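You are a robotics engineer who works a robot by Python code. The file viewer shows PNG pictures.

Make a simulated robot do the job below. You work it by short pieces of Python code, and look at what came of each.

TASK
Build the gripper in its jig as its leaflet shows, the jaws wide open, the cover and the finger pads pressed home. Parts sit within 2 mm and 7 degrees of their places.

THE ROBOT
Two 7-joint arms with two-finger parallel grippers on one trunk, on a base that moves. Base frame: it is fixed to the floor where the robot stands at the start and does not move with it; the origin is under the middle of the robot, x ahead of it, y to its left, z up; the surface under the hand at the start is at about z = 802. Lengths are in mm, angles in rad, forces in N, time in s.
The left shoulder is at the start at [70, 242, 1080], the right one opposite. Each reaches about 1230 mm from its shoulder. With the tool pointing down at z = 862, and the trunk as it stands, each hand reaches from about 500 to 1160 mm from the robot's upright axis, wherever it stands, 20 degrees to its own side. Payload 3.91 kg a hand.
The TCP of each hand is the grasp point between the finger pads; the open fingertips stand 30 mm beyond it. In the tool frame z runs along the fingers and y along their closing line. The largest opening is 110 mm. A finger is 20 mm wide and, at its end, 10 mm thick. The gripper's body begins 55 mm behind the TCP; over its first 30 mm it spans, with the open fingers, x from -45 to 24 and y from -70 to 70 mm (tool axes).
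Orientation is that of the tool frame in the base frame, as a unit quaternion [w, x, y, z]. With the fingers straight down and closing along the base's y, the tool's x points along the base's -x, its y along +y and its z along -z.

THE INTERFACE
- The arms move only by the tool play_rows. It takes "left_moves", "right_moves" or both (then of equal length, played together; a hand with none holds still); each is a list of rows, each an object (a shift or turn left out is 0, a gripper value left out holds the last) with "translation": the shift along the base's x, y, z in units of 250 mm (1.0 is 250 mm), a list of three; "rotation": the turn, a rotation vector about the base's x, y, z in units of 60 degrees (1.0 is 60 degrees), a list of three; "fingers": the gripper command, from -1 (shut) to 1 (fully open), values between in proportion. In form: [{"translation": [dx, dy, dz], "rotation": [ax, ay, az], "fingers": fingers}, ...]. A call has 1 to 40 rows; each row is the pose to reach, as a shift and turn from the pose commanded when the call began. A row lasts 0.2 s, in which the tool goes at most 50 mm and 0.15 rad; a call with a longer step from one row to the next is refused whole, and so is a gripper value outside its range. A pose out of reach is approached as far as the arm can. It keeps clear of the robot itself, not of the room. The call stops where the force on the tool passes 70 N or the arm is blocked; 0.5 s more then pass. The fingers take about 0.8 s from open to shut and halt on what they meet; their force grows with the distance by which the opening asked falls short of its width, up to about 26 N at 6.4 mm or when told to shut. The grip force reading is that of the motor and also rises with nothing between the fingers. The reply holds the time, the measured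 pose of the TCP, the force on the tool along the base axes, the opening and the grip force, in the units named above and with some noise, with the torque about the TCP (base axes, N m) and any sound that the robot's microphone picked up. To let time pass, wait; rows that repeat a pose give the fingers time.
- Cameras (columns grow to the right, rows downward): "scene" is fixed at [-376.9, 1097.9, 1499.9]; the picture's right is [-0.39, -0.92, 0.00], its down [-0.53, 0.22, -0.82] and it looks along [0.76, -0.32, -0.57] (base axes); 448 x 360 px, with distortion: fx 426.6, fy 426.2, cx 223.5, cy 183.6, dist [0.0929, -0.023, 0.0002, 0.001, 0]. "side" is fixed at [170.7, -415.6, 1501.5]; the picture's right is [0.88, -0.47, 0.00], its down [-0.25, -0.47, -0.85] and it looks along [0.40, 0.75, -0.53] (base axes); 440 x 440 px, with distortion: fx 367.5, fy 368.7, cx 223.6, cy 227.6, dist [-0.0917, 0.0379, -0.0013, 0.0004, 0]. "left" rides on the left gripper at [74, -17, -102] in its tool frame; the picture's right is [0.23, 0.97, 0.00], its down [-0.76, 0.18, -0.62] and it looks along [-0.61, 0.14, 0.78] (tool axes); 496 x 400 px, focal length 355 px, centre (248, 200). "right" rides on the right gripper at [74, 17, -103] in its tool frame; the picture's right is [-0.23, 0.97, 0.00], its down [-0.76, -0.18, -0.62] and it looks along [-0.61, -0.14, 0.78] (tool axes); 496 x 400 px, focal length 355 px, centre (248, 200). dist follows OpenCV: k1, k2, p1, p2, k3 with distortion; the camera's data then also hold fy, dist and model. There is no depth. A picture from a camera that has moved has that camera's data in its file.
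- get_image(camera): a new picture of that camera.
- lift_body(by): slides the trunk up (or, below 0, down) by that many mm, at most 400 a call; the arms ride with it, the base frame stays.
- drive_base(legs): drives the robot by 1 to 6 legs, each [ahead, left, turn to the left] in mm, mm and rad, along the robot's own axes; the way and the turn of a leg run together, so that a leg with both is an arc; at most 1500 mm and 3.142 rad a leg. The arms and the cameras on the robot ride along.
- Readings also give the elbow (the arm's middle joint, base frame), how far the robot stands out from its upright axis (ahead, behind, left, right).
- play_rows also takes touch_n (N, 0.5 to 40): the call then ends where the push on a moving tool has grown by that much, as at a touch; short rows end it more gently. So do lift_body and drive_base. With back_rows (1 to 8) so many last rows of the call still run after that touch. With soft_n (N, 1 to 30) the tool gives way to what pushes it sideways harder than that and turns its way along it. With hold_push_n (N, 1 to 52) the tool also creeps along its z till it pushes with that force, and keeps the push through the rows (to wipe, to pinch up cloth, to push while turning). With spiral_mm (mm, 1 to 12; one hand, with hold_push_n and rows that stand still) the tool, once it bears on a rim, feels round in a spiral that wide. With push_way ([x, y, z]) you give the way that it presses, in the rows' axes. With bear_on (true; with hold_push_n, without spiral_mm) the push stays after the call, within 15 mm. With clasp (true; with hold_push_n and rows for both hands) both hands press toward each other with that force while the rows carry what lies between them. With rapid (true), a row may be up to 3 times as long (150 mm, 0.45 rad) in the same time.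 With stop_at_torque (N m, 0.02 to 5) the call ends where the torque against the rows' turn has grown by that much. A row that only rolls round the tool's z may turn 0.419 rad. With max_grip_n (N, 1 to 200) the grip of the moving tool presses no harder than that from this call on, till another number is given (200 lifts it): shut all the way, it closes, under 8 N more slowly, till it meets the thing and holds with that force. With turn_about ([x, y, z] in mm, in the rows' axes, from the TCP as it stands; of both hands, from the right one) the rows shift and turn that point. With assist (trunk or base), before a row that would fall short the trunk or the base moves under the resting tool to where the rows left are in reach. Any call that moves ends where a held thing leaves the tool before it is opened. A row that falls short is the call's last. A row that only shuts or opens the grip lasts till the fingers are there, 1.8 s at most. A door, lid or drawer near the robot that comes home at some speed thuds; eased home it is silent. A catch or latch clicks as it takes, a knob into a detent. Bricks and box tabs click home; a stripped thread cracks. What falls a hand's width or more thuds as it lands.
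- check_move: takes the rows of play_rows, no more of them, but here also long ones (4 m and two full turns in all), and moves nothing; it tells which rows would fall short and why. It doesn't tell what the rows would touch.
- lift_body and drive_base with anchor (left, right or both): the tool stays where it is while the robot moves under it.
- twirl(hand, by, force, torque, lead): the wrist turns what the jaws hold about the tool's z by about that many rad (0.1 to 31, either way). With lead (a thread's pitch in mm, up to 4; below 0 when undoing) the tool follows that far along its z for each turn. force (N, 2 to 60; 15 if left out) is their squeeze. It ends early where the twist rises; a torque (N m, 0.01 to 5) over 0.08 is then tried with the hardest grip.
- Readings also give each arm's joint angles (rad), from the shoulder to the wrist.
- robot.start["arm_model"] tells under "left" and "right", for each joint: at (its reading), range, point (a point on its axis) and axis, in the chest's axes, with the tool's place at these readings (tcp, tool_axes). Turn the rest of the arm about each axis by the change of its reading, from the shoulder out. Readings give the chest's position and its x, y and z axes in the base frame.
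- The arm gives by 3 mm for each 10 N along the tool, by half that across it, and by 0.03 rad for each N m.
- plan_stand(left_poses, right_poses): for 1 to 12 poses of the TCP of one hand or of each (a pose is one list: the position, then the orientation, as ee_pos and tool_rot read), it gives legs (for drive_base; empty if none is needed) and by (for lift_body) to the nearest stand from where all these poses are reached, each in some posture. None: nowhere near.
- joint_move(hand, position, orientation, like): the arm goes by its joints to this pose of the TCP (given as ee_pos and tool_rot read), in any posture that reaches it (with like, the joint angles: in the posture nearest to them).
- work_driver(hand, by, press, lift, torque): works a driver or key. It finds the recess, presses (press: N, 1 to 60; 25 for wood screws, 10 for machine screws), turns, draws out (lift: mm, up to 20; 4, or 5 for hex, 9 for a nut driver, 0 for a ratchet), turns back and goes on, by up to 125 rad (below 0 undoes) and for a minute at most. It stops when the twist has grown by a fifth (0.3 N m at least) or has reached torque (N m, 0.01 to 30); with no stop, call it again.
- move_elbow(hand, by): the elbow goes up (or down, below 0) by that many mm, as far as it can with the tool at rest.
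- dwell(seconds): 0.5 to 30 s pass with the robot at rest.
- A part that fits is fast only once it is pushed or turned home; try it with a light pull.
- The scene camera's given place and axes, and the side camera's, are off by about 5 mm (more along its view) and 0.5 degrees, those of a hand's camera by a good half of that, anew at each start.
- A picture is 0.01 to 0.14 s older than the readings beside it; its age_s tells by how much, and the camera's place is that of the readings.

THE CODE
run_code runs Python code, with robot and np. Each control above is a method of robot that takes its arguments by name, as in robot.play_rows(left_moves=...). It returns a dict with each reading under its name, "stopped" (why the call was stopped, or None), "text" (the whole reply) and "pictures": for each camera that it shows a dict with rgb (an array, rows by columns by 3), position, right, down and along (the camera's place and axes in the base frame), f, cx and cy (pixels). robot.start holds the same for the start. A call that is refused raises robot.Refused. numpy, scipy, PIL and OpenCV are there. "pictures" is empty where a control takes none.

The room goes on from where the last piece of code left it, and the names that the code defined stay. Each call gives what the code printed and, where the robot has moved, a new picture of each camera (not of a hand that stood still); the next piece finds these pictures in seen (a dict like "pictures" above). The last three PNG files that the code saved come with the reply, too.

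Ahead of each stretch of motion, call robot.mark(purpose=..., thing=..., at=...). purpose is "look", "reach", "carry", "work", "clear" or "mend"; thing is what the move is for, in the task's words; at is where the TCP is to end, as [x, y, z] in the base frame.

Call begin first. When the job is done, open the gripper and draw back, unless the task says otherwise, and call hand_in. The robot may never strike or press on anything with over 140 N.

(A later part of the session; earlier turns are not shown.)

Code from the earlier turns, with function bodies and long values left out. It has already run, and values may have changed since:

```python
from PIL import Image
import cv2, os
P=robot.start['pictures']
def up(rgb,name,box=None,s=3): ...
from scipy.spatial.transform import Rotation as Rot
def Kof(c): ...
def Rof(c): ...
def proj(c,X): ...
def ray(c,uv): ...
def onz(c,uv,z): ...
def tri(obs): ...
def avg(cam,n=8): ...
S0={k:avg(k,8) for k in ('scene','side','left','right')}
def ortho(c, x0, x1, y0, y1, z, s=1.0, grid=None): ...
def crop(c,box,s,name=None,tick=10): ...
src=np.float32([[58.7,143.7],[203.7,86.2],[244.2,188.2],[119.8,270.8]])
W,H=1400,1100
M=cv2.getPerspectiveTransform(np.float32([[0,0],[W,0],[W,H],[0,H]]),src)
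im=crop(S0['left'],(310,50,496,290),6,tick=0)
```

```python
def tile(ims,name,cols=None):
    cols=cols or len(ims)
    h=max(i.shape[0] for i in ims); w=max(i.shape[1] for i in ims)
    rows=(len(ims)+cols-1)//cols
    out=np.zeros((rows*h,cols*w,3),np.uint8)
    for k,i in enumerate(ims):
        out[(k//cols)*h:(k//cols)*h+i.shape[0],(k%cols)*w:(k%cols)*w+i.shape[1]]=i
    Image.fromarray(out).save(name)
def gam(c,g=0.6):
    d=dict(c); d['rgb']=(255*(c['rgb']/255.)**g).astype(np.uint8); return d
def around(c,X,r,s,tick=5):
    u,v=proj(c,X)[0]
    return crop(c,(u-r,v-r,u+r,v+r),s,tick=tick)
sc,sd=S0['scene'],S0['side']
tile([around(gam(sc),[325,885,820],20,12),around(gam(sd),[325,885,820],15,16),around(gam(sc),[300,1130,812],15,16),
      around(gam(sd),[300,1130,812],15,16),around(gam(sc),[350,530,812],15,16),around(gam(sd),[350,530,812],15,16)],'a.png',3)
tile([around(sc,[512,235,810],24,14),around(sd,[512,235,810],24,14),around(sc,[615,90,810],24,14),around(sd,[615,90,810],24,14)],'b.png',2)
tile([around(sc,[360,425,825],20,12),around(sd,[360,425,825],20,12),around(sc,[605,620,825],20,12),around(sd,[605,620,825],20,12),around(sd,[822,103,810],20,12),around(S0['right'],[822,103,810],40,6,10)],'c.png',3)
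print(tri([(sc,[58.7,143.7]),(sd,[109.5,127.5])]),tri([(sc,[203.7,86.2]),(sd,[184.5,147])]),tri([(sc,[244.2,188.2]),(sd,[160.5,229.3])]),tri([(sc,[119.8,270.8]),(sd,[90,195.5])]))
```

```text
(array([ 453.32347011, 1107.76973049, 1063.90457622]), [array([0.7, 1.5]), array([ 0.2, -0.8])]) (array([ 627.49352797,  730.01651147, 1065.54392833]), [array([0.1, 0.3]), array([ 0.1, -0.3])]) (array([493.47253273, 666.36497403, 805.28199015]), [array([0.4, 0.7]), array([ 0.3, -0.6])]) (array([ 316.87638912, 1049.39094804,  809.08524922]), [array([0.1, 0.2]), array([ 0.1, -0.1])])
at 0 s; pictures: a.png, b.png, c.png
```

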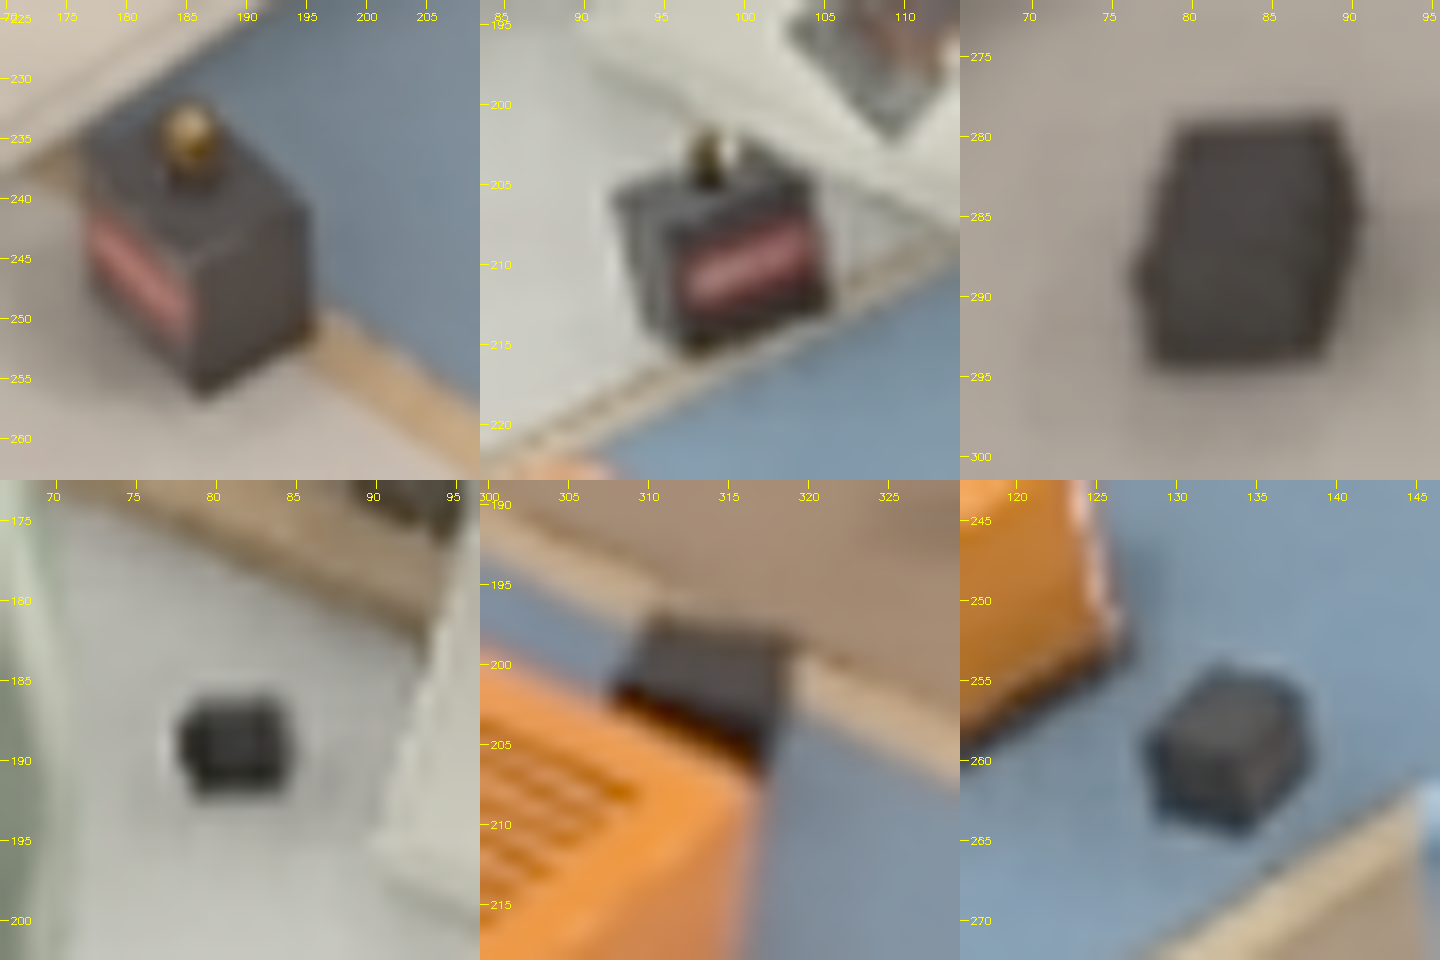

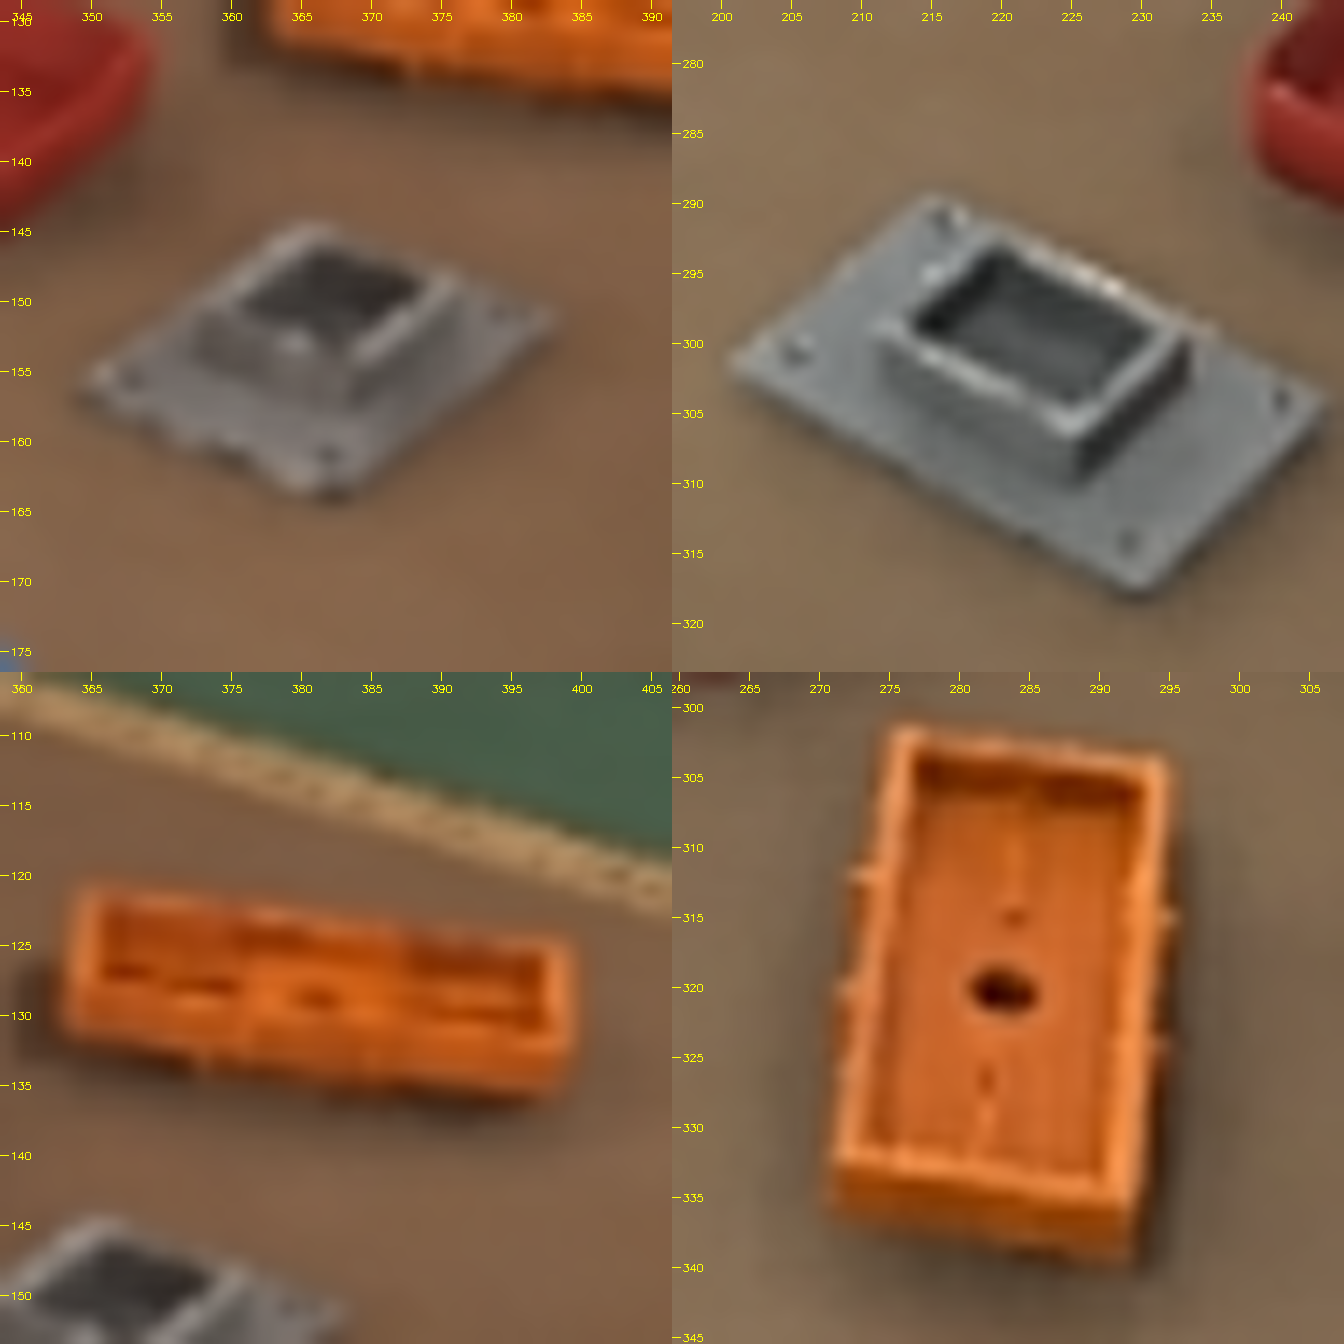

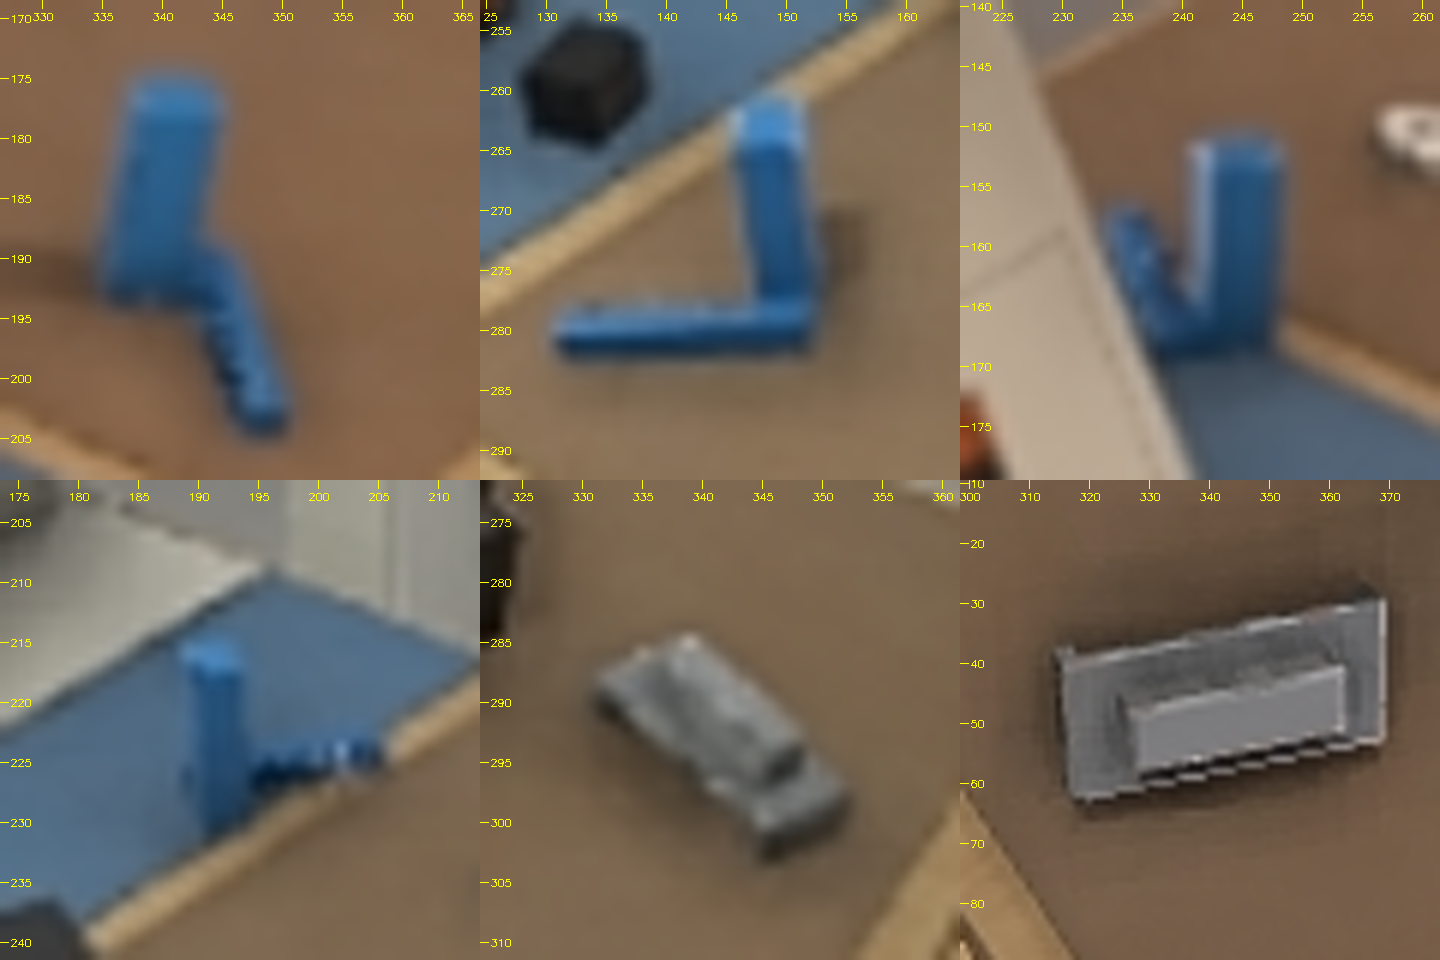

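```python
np.set_printoptions(precision=2,suppress=True,linewidth=160)
print('servo scene bottom',onz(sc,[(186.5,257),(195.5,251.5),(177,247.5)],802))
print('servo scene top',onz(sc,[(186,245),(195.3,240.5),(176.5,234.5)],838))
print('servo side bottom',onz(sd,[(96,216),(105.3,212.7)],802))
print('servo side top',onz(sd,[(92,205.5),(95,207.5),(104,204.5)],838))
print('shaft',tri([(sc,[185.2,233.5]),(sd,[98.2,201.8])]))
print('jig screws')
for a,b in [((353,155.7),(215.8,291.2)),((366.8,161),(205.3,300.6)),((379,150.8),(229,314.2))]:
    print(tri([(sc,a),(sd,b)]))
print(onz(sd,[(215.8,291.2),(205.3,300.6),(229,314.2),(240,304.2)],807))
print('housing')
for a,b in [((364,121.3),(295,303.7)),((363,126),(275.3,301.3)),((398.8,130.5),(271,332.7)),((399.3,124.5),(292.5,335.5))]:
    print(tri([(sc,a),(sd,b)]))
def q2R(q): return Rot.from_quat([q[1],q[2],q[3],q[0]]).as_matrix()
def R2q(R):
    q=Rot.from_matrix(R).as_quat(); return [q[3],q[0],q[1],q[2]]
Rdown=np.diag([-1.,1,-1])
def Ryaw(psi): return Rot.from_euler('z',psi,degrees=True).as_matrix()@Rdown
CMD={h:dict(p=np.array(robot.start[h+'_ee_pos'],float),R=Ryaw(0),g=1.0) for h in('left','right')}
def row_for(h,p,R,g=None):
    c=CMD[h]
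    d=dict(translation=list((np.asarray(p,float)-c['p'])/250.),rotation=list(Rot.from_matrix(R@c['R'].T).as_rotvec()/(np.pi/3)))
    if g is not None: d['fingers']=float(g)
    return d
for psi in (15,):
    print(robot.check_move(left_moves=[row_for('left',[290,860,1000],Ryaw(psi)),row_for('left',[325,885,850],Ryaw(psi)),row_for('left',[325,885,980],Ryaw(psi)),row_for('left',[512,235,950],Ryaw(114)),row_for('left',[512,235,850],Ryaw(114))])['text'])
```

```text
servo scene bottom [[307.17 901.   802.  ]
 [315.93 876.03 802.  ]
 [345.5  911.46 802.  ]]
servo scene top [[308.03 900.07 838.  ]
 [313.8  875.88 838.  ]
 [349.95 908.97 838.  ]]
servo side bottom [[305.32 875.24 802.  ]
 [343.06 883.79 802.  ]]
servo side top [[301.04 897.42 838.  ]
 [308.14 875.72 838.  ]
 [344.   883.27 838.  ]]
shaft (array([327.48, 893.48, 851.32]), [array([0.5, 0.9]), array([ 0.3, -0.6])])
jig screws
(array([519.27, 282.67, 806.08]), [array([0.4, 0.6]), array([ 0.4, -0.7])])
(array([477.54, 263.3 , 805.4 ]), [array([0.6, 0.7]), array([ 0.5, -0.9])])
(array([511.58, 189.63, 804.61]), [array([0.8, 1. ]), array([ 0.8, -1.3])])
[[516.43 279.7  807.  ]
 [474.   259.33 807.  ]
 [506.35 184.45 807.  ]
 [550.22 202.99 807.  ]]
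housing
(array([674.61, 125.23, 820.69]), [array([0.4, 0.6]), array([ 0.4, -0.9])])
(array([635.63, 157.83, 824.24]), [array([1. , 1.6]), array([ 1.1, -2.1])])
(array([563.86,  72.15, 824.14]), [array([1.1, 1.5]), array([ 1.2, -2.2])])
(array([601.88,  38.73, 823.61]), [array([0.6, 0.8]), array([ 0.7, -1.3])])
left hand would fall short: row 5 (row 5: joint 2, 7 at its end (1 is at the shoulder); short by 92.0 mm and 0.0 rad; another posture of the arm reaches the last pose; with assist the robot looks for a place from which the rows are in reach)
at 0 s; pictures: scene, side
```

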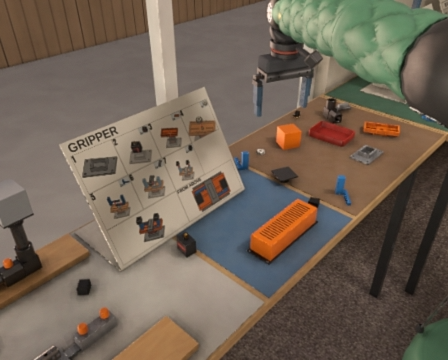

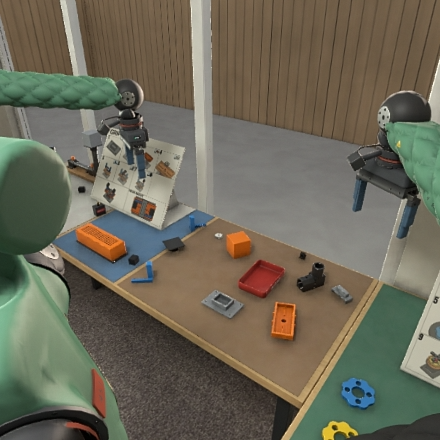

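```python
from scipy.interpolate import CubicSpline, PchipInterpolator
from scipy.spatial.transform import Slerp
LAST={}
def op2g(mm): return float(np.clip(mm/55.-1,-1,1))
def plan(h,wps,vmax=42.,wmax=0.125,minrows=2,g=None,gspan=(0,1)):
    """wps: list of (p,R); flowing path from the commanded pose; returns list of (p,R,g)"""
    c=CMD[h]
    Ps=[c['p']]+[np.asarray(w[0],float) for w in wps]
    Rs=[c['R']]+[(Ryaw(w[1]) if np.isscalar(w[1]) else w[1]) for w in wps]
    rv=[np.zeros(3)]
    for a,b in zip(Rs[:-1],Rs[1:]): rv.append(Rot.from_matrix(b@a.T).as_rotvec())
    L=[max(np.linalg.norm(b-a)/vmax,np.linalg.norm(r)/wmax,1e-3) for a,b,r in zip(Ps[:-1],Ps[1:],rv[1:])]
    t=np.r_[0,np.cumsum(L)]
    sp=PchipInterpolator(t,np.array(Ps)); sl=Slerp(t,Rot.from_matrix(np.array(Rs)))
    tt=np.linspace(0,t[-1],600); pp=sp(tt); rr=sl(tt)
    ds=np.maximum(np.linalg.norm(np.diff(pp,axis=0),axis=1)/vmax,(rr[1:]*rr[:-1].inv()).magnitude()/wmax)+1e-9
    s=np.r_[0,np.cumsum(ds)]
    n=max(minrows,int(np.ceil(s[-1]+ (1.5 if s[-1]>1 else 0.5))))
    w=np.ones(n)
    if n>=4: w[0]=.5;w[-1]=.35;w[-2]=.8
    elif n>1: w[-1]=.6
    u=np.cumsum(w)/w.sum()
    tq=np.clip(np.interp(u*s[-1],s,tt),0,t[-1])
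    out=[]
    for k,x in enumerate(tq):
        gg=None
        if g is not None:
            f=np.clip(((k+1)/n-gspan[0])/(gspan[1]-gspan[0]),0,1); gg=c['g']+(g-c['g'])*f
        out.append((sp(x),sl(x).as_matrix(),gg))
    return out
def meas(r,h): return np.array(r[h+'_ee_pos'],float),q2R(r[h+'_tool_rot'])
def yawof(R): return np.degrees(np.arctan2(-R[1,0],-R[0,0]))
def report(r,h):
    p,R=meas(r,h)
    print(h,'t',r['clock'],'pos',p,'yaw %.2f'%yawof(R),'tilt',np.degrees(R[:2,2]),'F',r[h+'_contact_force'],'T',r[h+'_ft_torque'],'open',r[h+'_opening'],'grip',r[h+'_finger_force'],'stopped',r['stopped'])
    for l in r['text'].split('\n'):
        if not any(l.startswith(k) for k in ('left_','right_','clock','trunk','robot x','stands','chest')): print('   >',l)
def play(paths,check=False,**kw):
    args={h+'_moves':[row_for(h,*x) for x in pth] for h,pth in paths.items()}
    if check:
        print(robot.check_move(**args)['text']); return
    r=robot.play_rows(**args,**kw)
    for h,pth in paths.items():
        gs=[x[2] for x in pth if x[2] is not None]
        if gs: CMD[h]['g']=gs[-1]
        if r['stopped'] or kw.get('hold_push_n') or kw.get('soft_n'):
            CMD[h]['p'],CMD[h]['R']=meas(r,h)
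        else:
            CMD[h]['p'],CMD[h]['R']=np.array(pth[-1][0],float),pth[-1][1]
        report(r,h)
    LAST['r']=r
    return r
def go(h,wps,check=False,vmax=42.,wmax=0.125,g=None,gspan=(0,1),minrows=2,**kw):
    return play({h:plan(h,wps,vmax,wmax,minrows,g,gspan)},check,**kw)
SH={}
def shot(h,name,n=6):
    ims=[];cs=[];ps=[];Rs=[];op=[]
    for i in range(n):
        r=robot.get_image(camera=h); c=r['pictures'][h]; ims.append(c['rgb'].astype(np.float32)); cs.append(c)
        if h+'_ee_pos' in r:
            p,R=meas(r,h); ps.append(p);Rs.append(R);op.append(r[h+'_opening'])
    c=dict(cs[-1]); c['rgb']=np.clip(np.mean(ims,0)+.5,0,255).astype(np.uint8)
    for k in ('position','right','down','along'): c[k]=np.mean([x[k] for x in cs],0)
    if ps:
        c['tp']=np.mean(ps,0); c['tR']=Rot.from_matrix(np.array(Rs)).mean().as_matrix(); c['open']=np.mean(op); c['tpsd']=np.std(ps,0)
    c['hand']=h; c['possd']=np.std([x['position'] for x in cs],0)
    SH[name]=c
    return c
r=robot.get_image(camera='left'); print(r.keys()); print(r['text'])
for h in ('left','right'):
    c=shot(h,h[0]+'0',8); print(c.get('tp'),c.get('tpsd'),c['possd'])
```

```text
dict_keys(['stopped', 'text', 'taken', 'pictures'])
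taken
None None [0. 0. 0.]
None None [0. 0. 0.]
at 0 s; pictures: none, as the robot has not moved
```

```python
for h in ('left','right'):
    c=SH[h[0]+'0']; p,R=meas(robot.start,h)
    print(c['position'],P[h]['position'],R.T@(c['position']-p)); print(np.round(Rof(c)@R,4).tolist())
print(robot.start['left_tool_rot'],robot.start['left_ee_pos'])
robot.mark(purpose='reach',thing='servo',at=[327,893,845])
r=go('left',[((345,720,1090),7),((305,815,1050),13.5)],g=op2g(90))
c=shot('left','l1')
p,R=meas(r,'left'); print(R.T@(c['position']-p),r['pictures'].keys())
Image.fromarray(crop(c,(0,0,496,400),3,tick=0)[::-1,::-1]).save('a.png')
```

```text
[ 345.4  601.5 1199.9] [ 345.4  601.5 1199.9] [  72.44  -16.26 -103.42]
[[0.2264, 0.9741, -0.0021], [-0.7611, 0.1756, -0.6244], [-0.6078, 0.1429, 0.7811]]
[ 678.    26.7 1247.6] [ 678.    26.7 1247.6] [  74.9    17.59 -103.84]
[[-0.2278, 0.9737, 0.0003], [-0.7626, -0.1782, -0.6218], [-0.6055, -0.1419, 0.7832]]
[-0.001, -0.001, 1.0, -0.001] [417.6, 617.7, 1096.3]
left t 2.8 pos [ 304.2  814.8 1050.8] yaw 13.55 tilt [ 0.14 -0.21] F [0.0, 0.2, 0.1] T [0.0, 0.0, 0.0] open 89.8 grip 0.1 stopped None
   > left joints allow a turn about the tool's z of: [3.142, -3.316]
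[  73.78  -16.56 -103.84] dict_keys([])
at 3 s; pictures: scene, left, side, a.png
```

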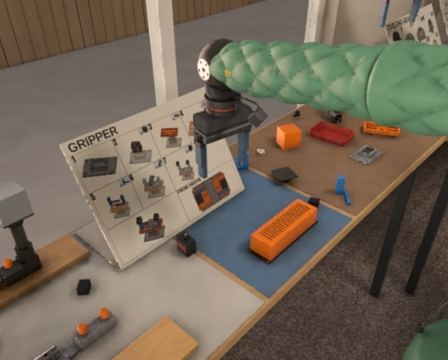

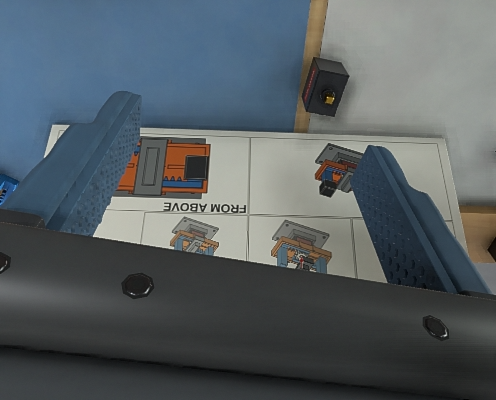

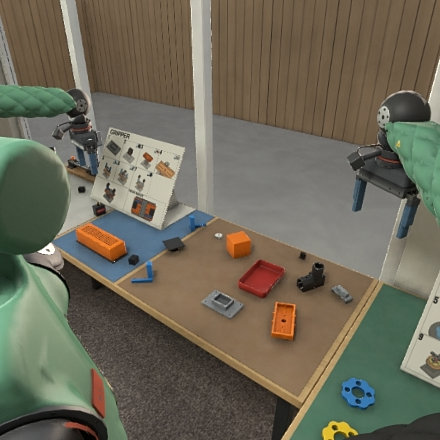

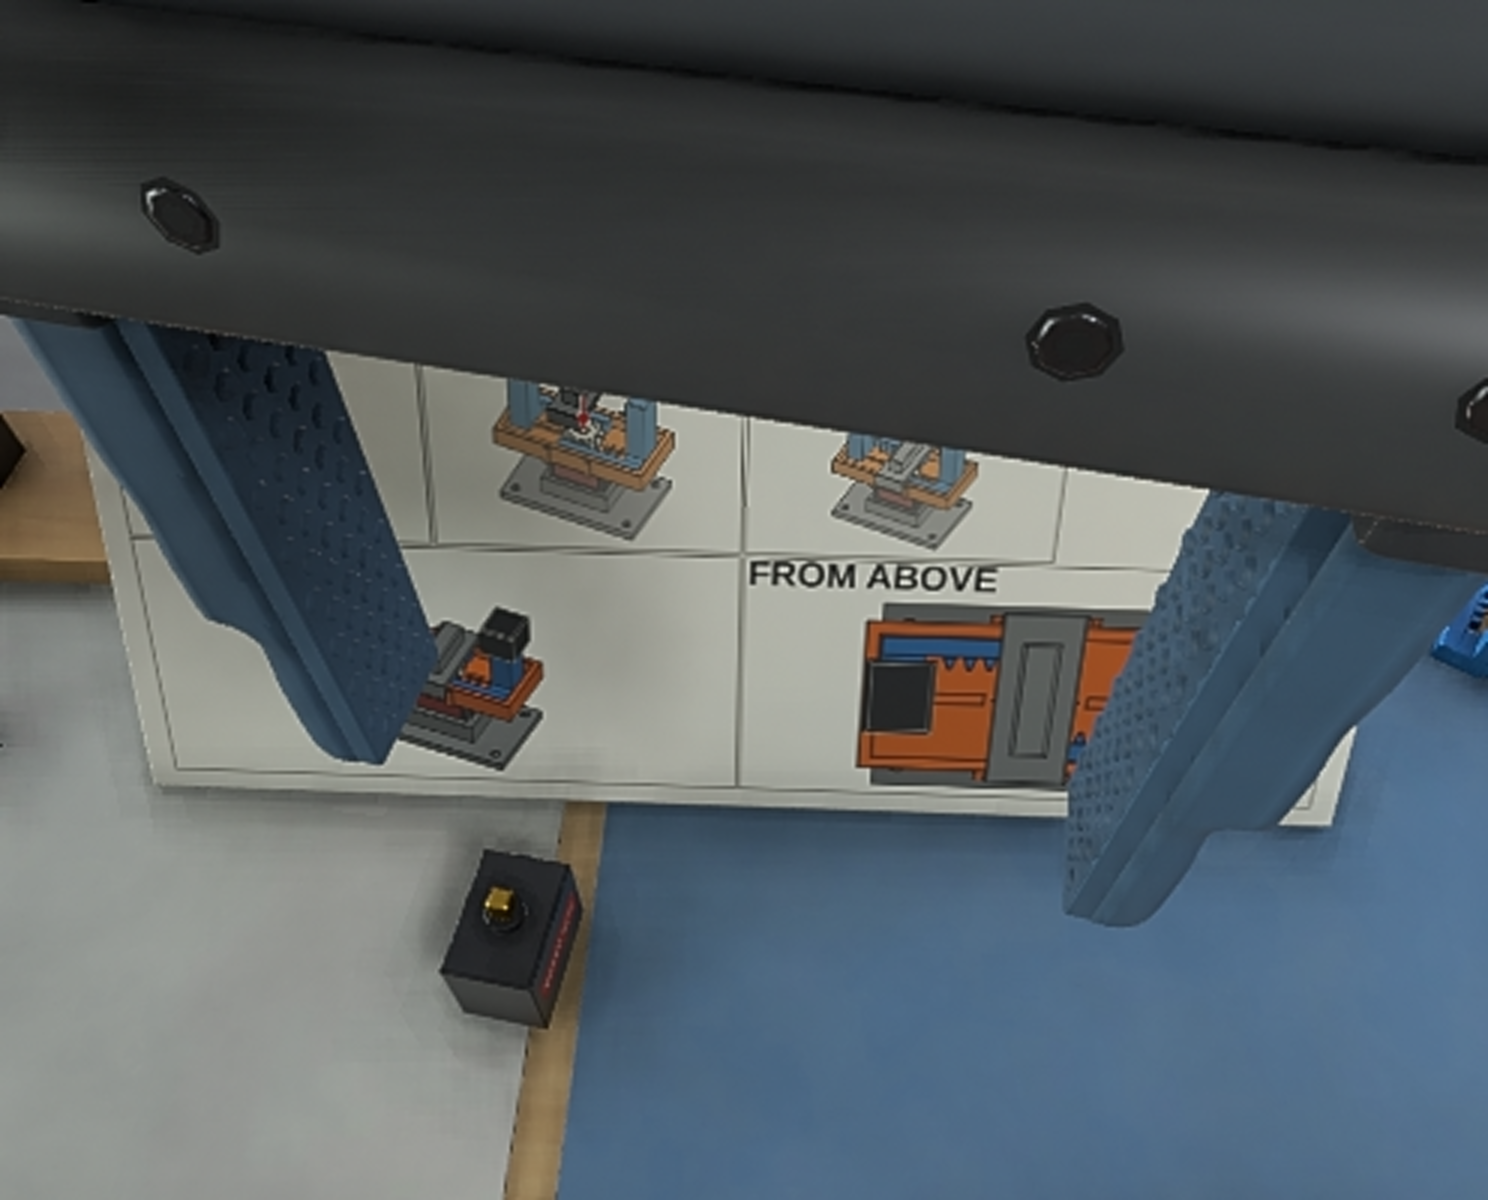

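```python
LOG={'left':[],'right':[]}
LOG['left'].append((SH['l0'],)+meas(robot.start,'left')); LOG['right'].append((SH['r0'],)+meas(robot.start,'right'))
LOG['left'].append((SH['l1'],)+meas(LAST['r'],'left'))
c=SH['l1']
crop(gam(c),(292,48,362,122),14,'a.png',5)
tile([crop(gam(c),(95,80,165,170),9,tick=10),crop(gam(c),(340,130,410,220),9,tick=10)],'b.png')
tile([crop(c,(260,210,345,280),9,tick=0)[::-1,::-1],crop(c,(305,135,375,205),9,tick=0)[::-1,::-1],crop(c,(115,128,225,205),7,tick=0)[::-1,::-1],crop(c,(160,205,230,265),9,tick=0)[::-1,::-1]],'c.png',2)
print(seen.keys(), seen['left']['position'], c['position'])
```

```text
dict_keys(['scene', 'right', 'left', 'side']) [ 236.1  781.8 1154.6] [ 236.1  781.8 1154.6]
at 3 s; pictures: a.png, b.png, c.png
```

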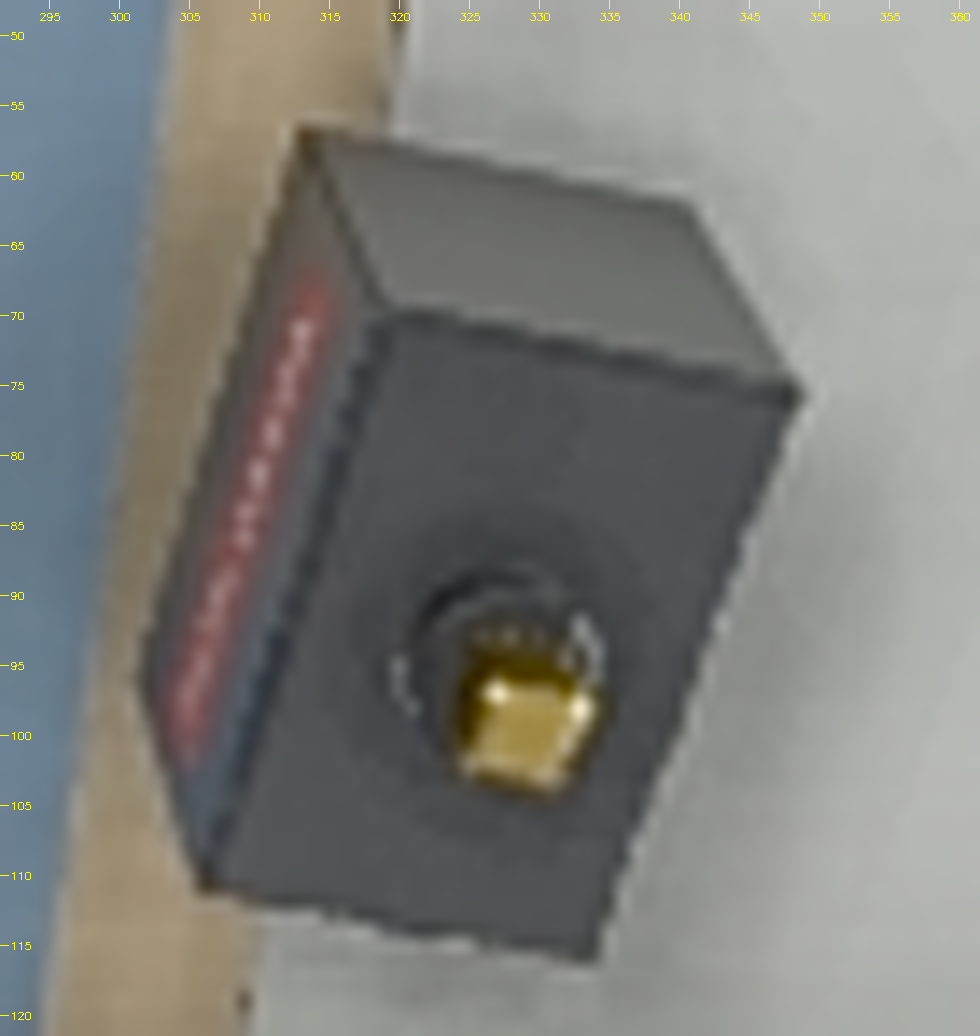

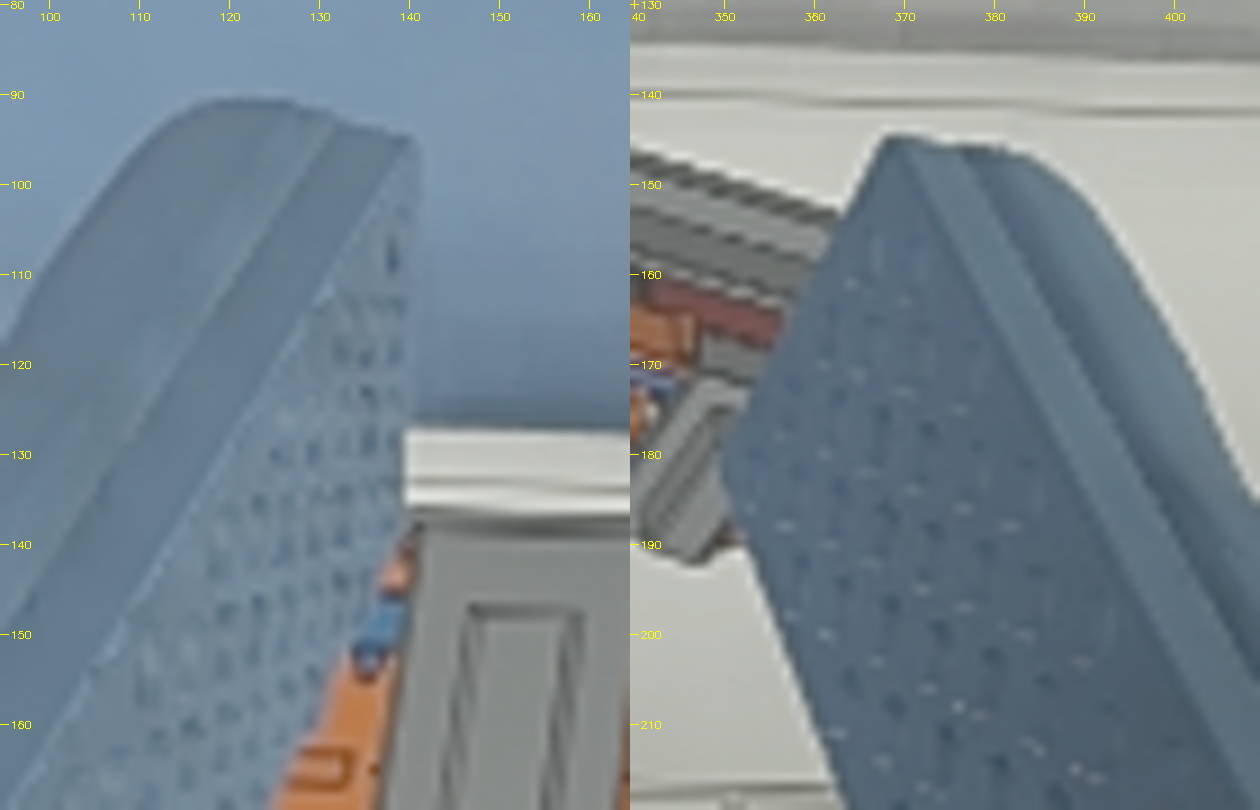

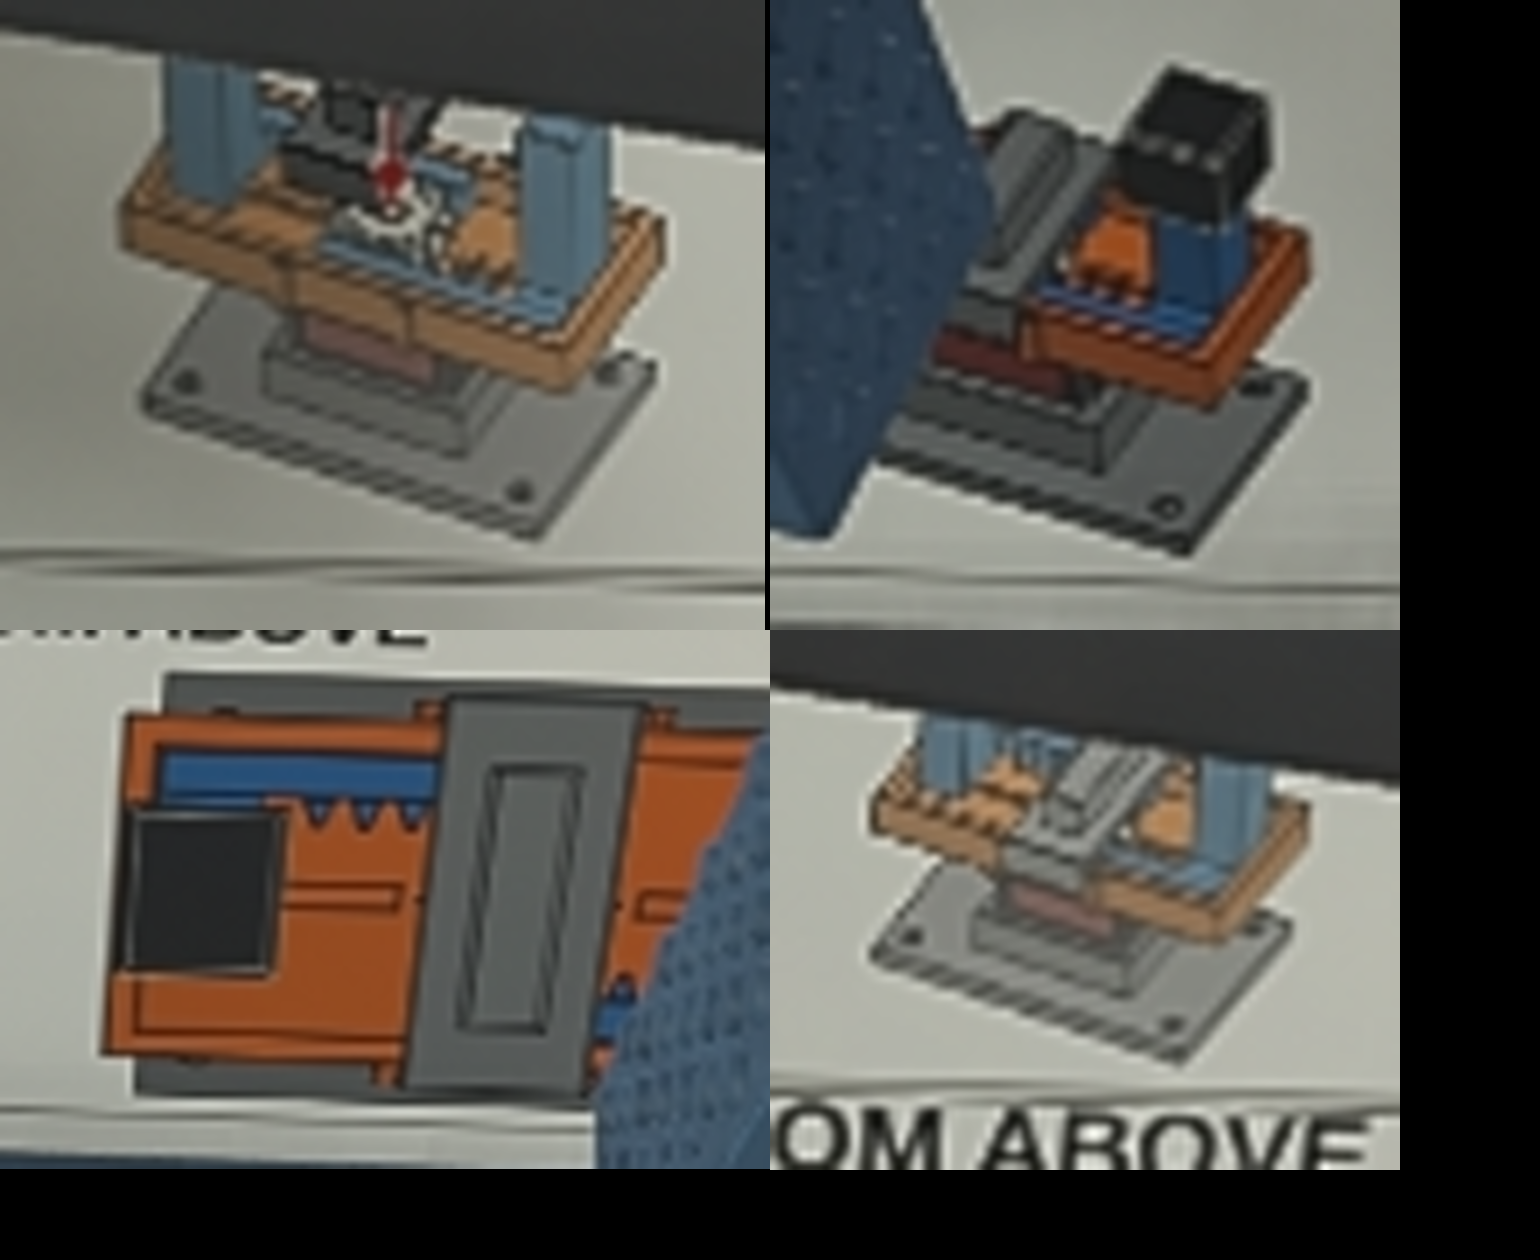

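```python
from scipy.optimize import least_squares
from scipy.ndimage import map_coordinates
def mount_est(h):
    ps=[];Rs=[]
    for c,p,R in LOG[h]:
        Rc=Rot.from_matrix(Rof(c).T).as_matrix()
        Rs.append(R.T@Rc)
    Rm=Rot.from_matrix(np.array(Rs)).mean().as_matrix()
    for c,p,R in LOG[h]:
        Rt=Rot.from_matrix(Rof(c).T).as_matrix()@Rm.T
        ps.append(Rt.T@(c['position']-p))
    return np.mean(ps,0),Rm,np.array(ps)
MNT={h:mount_est(h)[:2] for h in LOG}
print(MNT)
def toolpose(c):
    t,Rm=MNT[c['hand']]
    Rt=Rot.from_matrix(Rof(c).T).as_matrix()@Rm.T
    return c['position']-Rt@t,Rt
p,R=toolpose(c); print(p,yawof(R))
pts=np.array([[10,-45,30],[-10,-45,30],[10,45,30],[-10,45,30],[10,-45,-20],[10,45,-20],[-10,45,-20]])
print(proj(c,p+pts@R.T))
obs=np.array([(319.3,69.8),(349,75.5),(334,116.6),(305.6,111.2)])
obsb=np.array([(312.7,56.3),(340.6,62),(301.2,96.5)])
def box_pts(x,y,a,L,W,z):
    ca,sa=np.cos(np.radians(a)),np.sin(np.radians(a))
    return np.array([[x+ca*u*L/2-sa*v*W/2,y+sa*u*L/2+ca*v*W/2,z] for u,v in((-1,-1),(-1,1),(1,1),(1,-1))])
def f(q):
    t=box_pts(*q[:5],802+q[5]); b=box_pts(*q[:5],802)[[0,1,3]]
    return np.r_[(proj(c,t)-obs).ravel(),(proj(c,b)-obsb).ravel()]
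s=least_squares(f,[327,893,13,40,25,36]); print(s.x,s.fun)
```

```text
{'left': (array([  73.11,  -16.41, -103.63]), array([[ 0.23, -0.76, -0.61],
       [ 0.97,  0.18,  0.14],
       [-0.  , -0.62,  0.78]])), 'right': (array([  74.9 ,   17.59, -103.84]), array([[-0.23, -0.76, -0.61],
       [ 0.97, -0.18, -0.14],
       [ 0.  , -0.62,  0.78]]))}
[ 303.57  814.42 1050.98] 13.573234118029214
[[139.68  96.59]
 [137.74 140.75]
 [354.24 142.55]
 [336.51 179.83]
 [ 97.42 167.23]
 [391.35 221.1 ]
 [364.45 262.41]]
[318.1  902.36  15.91  40.14  27.91  37.08] [-0.46 -0.29  0.03 -0.01 -0.14  0.09  0.15  0.34  0.28  0.2   0.07  0.09  0.12 -0.43]
at 3 s; pictures: none, as the robot has not moved
```

```python
def look(h,name,n=6):
    c=shot(h,name,n); LOG[h].append((c,)+meas(LAST['r'],h)); return c
r=go('left',[((317,885,965),15.5),((319,900,905),15.9)],g=op2g(60))
c=look('left','l2'); c['open']=r['left_opening']; SH['l1']['open']=89.8; SH['l0']['open']=109.8; SH['r0']['open']=109.9
print(mount_est('left'))
print(toolpose(c))
crop(gam(c),(140,20,370,200),6,'a.png',10)
```

```text
left t 4.3 pos [317.9 899.7 905.2] yaw 15.87 tilt [ 0.13 -0.1 ] F [0.2, -0.2, 0.0] T [0.02, -0.01, 0.0] open 60.1 grip 0.0 stopped None
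   > left joints allow a turn about the tool's z of: [2.967, -3.665]
(array([  73.04,  -16.42, -103.91]), array([[ 0.23, -0.76, -0.61],
       [ 0.97,  0.18,  0.14],
       [-0.  , -0.62,  0.78]]), array([[  72.42,  -16.11, -103.46],
       [  73.82,  -16.55, -103.81],
       [  72.88,  -16.6 , -104.44]]))
(array([318.2 , 899.51, 906.01]), array([[-0.96, -0.27,  0.  ],
       [-0.27,  0.96, -0.  ],
       [-0.  , -0.  , -1.  ]]))
at 5 s; pictures: scene, left, side, a.png
```

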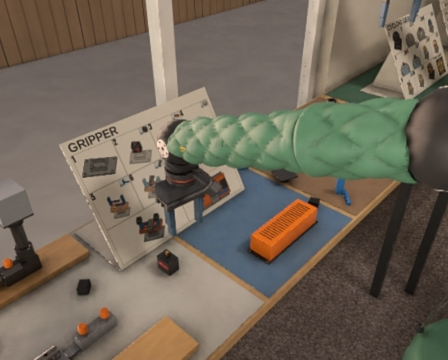

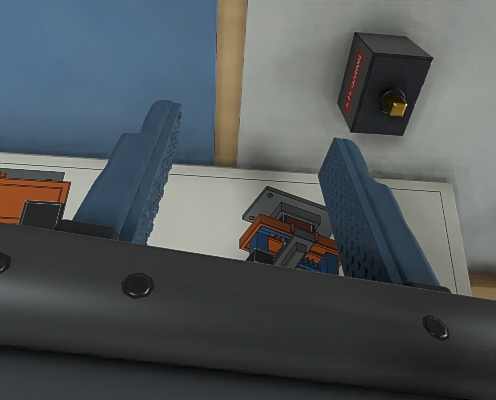

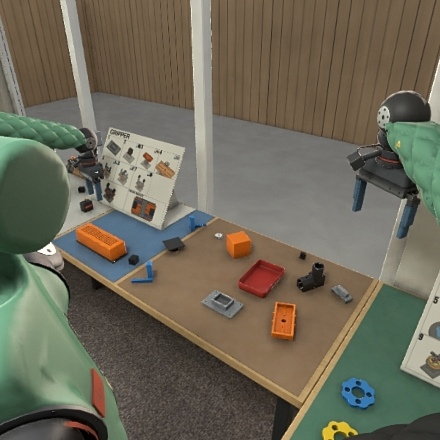

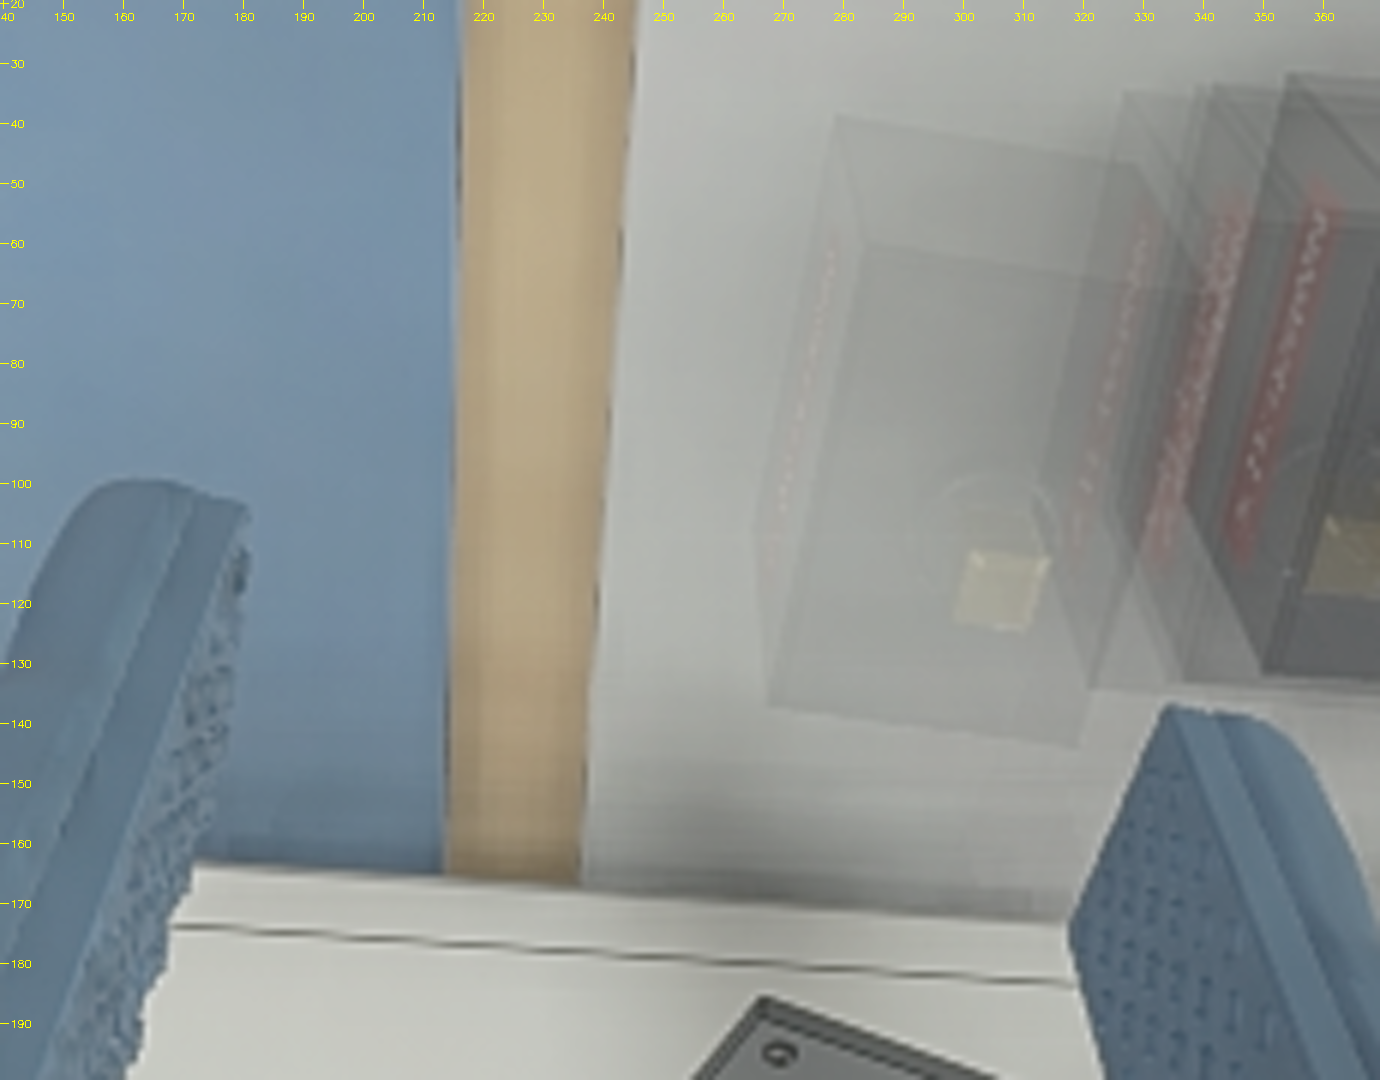

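```python
import time
fr=[]
for i in range(6):
    fr.append(robot.get_image(camera='left')['pictures']['left']); time.sleep(0.2)
tile([crop(f_,(300,10,470,160),3,tick=20) for f_ in fr],'a.png',3)
s1=avg('scene',4); d1=avg('side',4)
tile([crop(sc,(60,190,260,340),4,tick=20),crop(s1,(60,190,260,340),4,tick=20),crop(sd,(50,160,150,235),8,tick=20),crop(d1,(50,160,150,235),8,tick=20)],'b.png',2)
print([f_['position'] for f_ in fr])
```

```text
[array([ 252.1,  864.2, 1009.5]), array([ 252.1,  864.2, 1009.5]), array([ 252.1,  864.2, 1009.5]), array([ 252.1,  864.2, 1009.5]), array([ 252.1,  864.2, 1009.5]), array([ 252.1,  864.2, 1009.5])]
at 5 s; pictures: a.png, b.png
```

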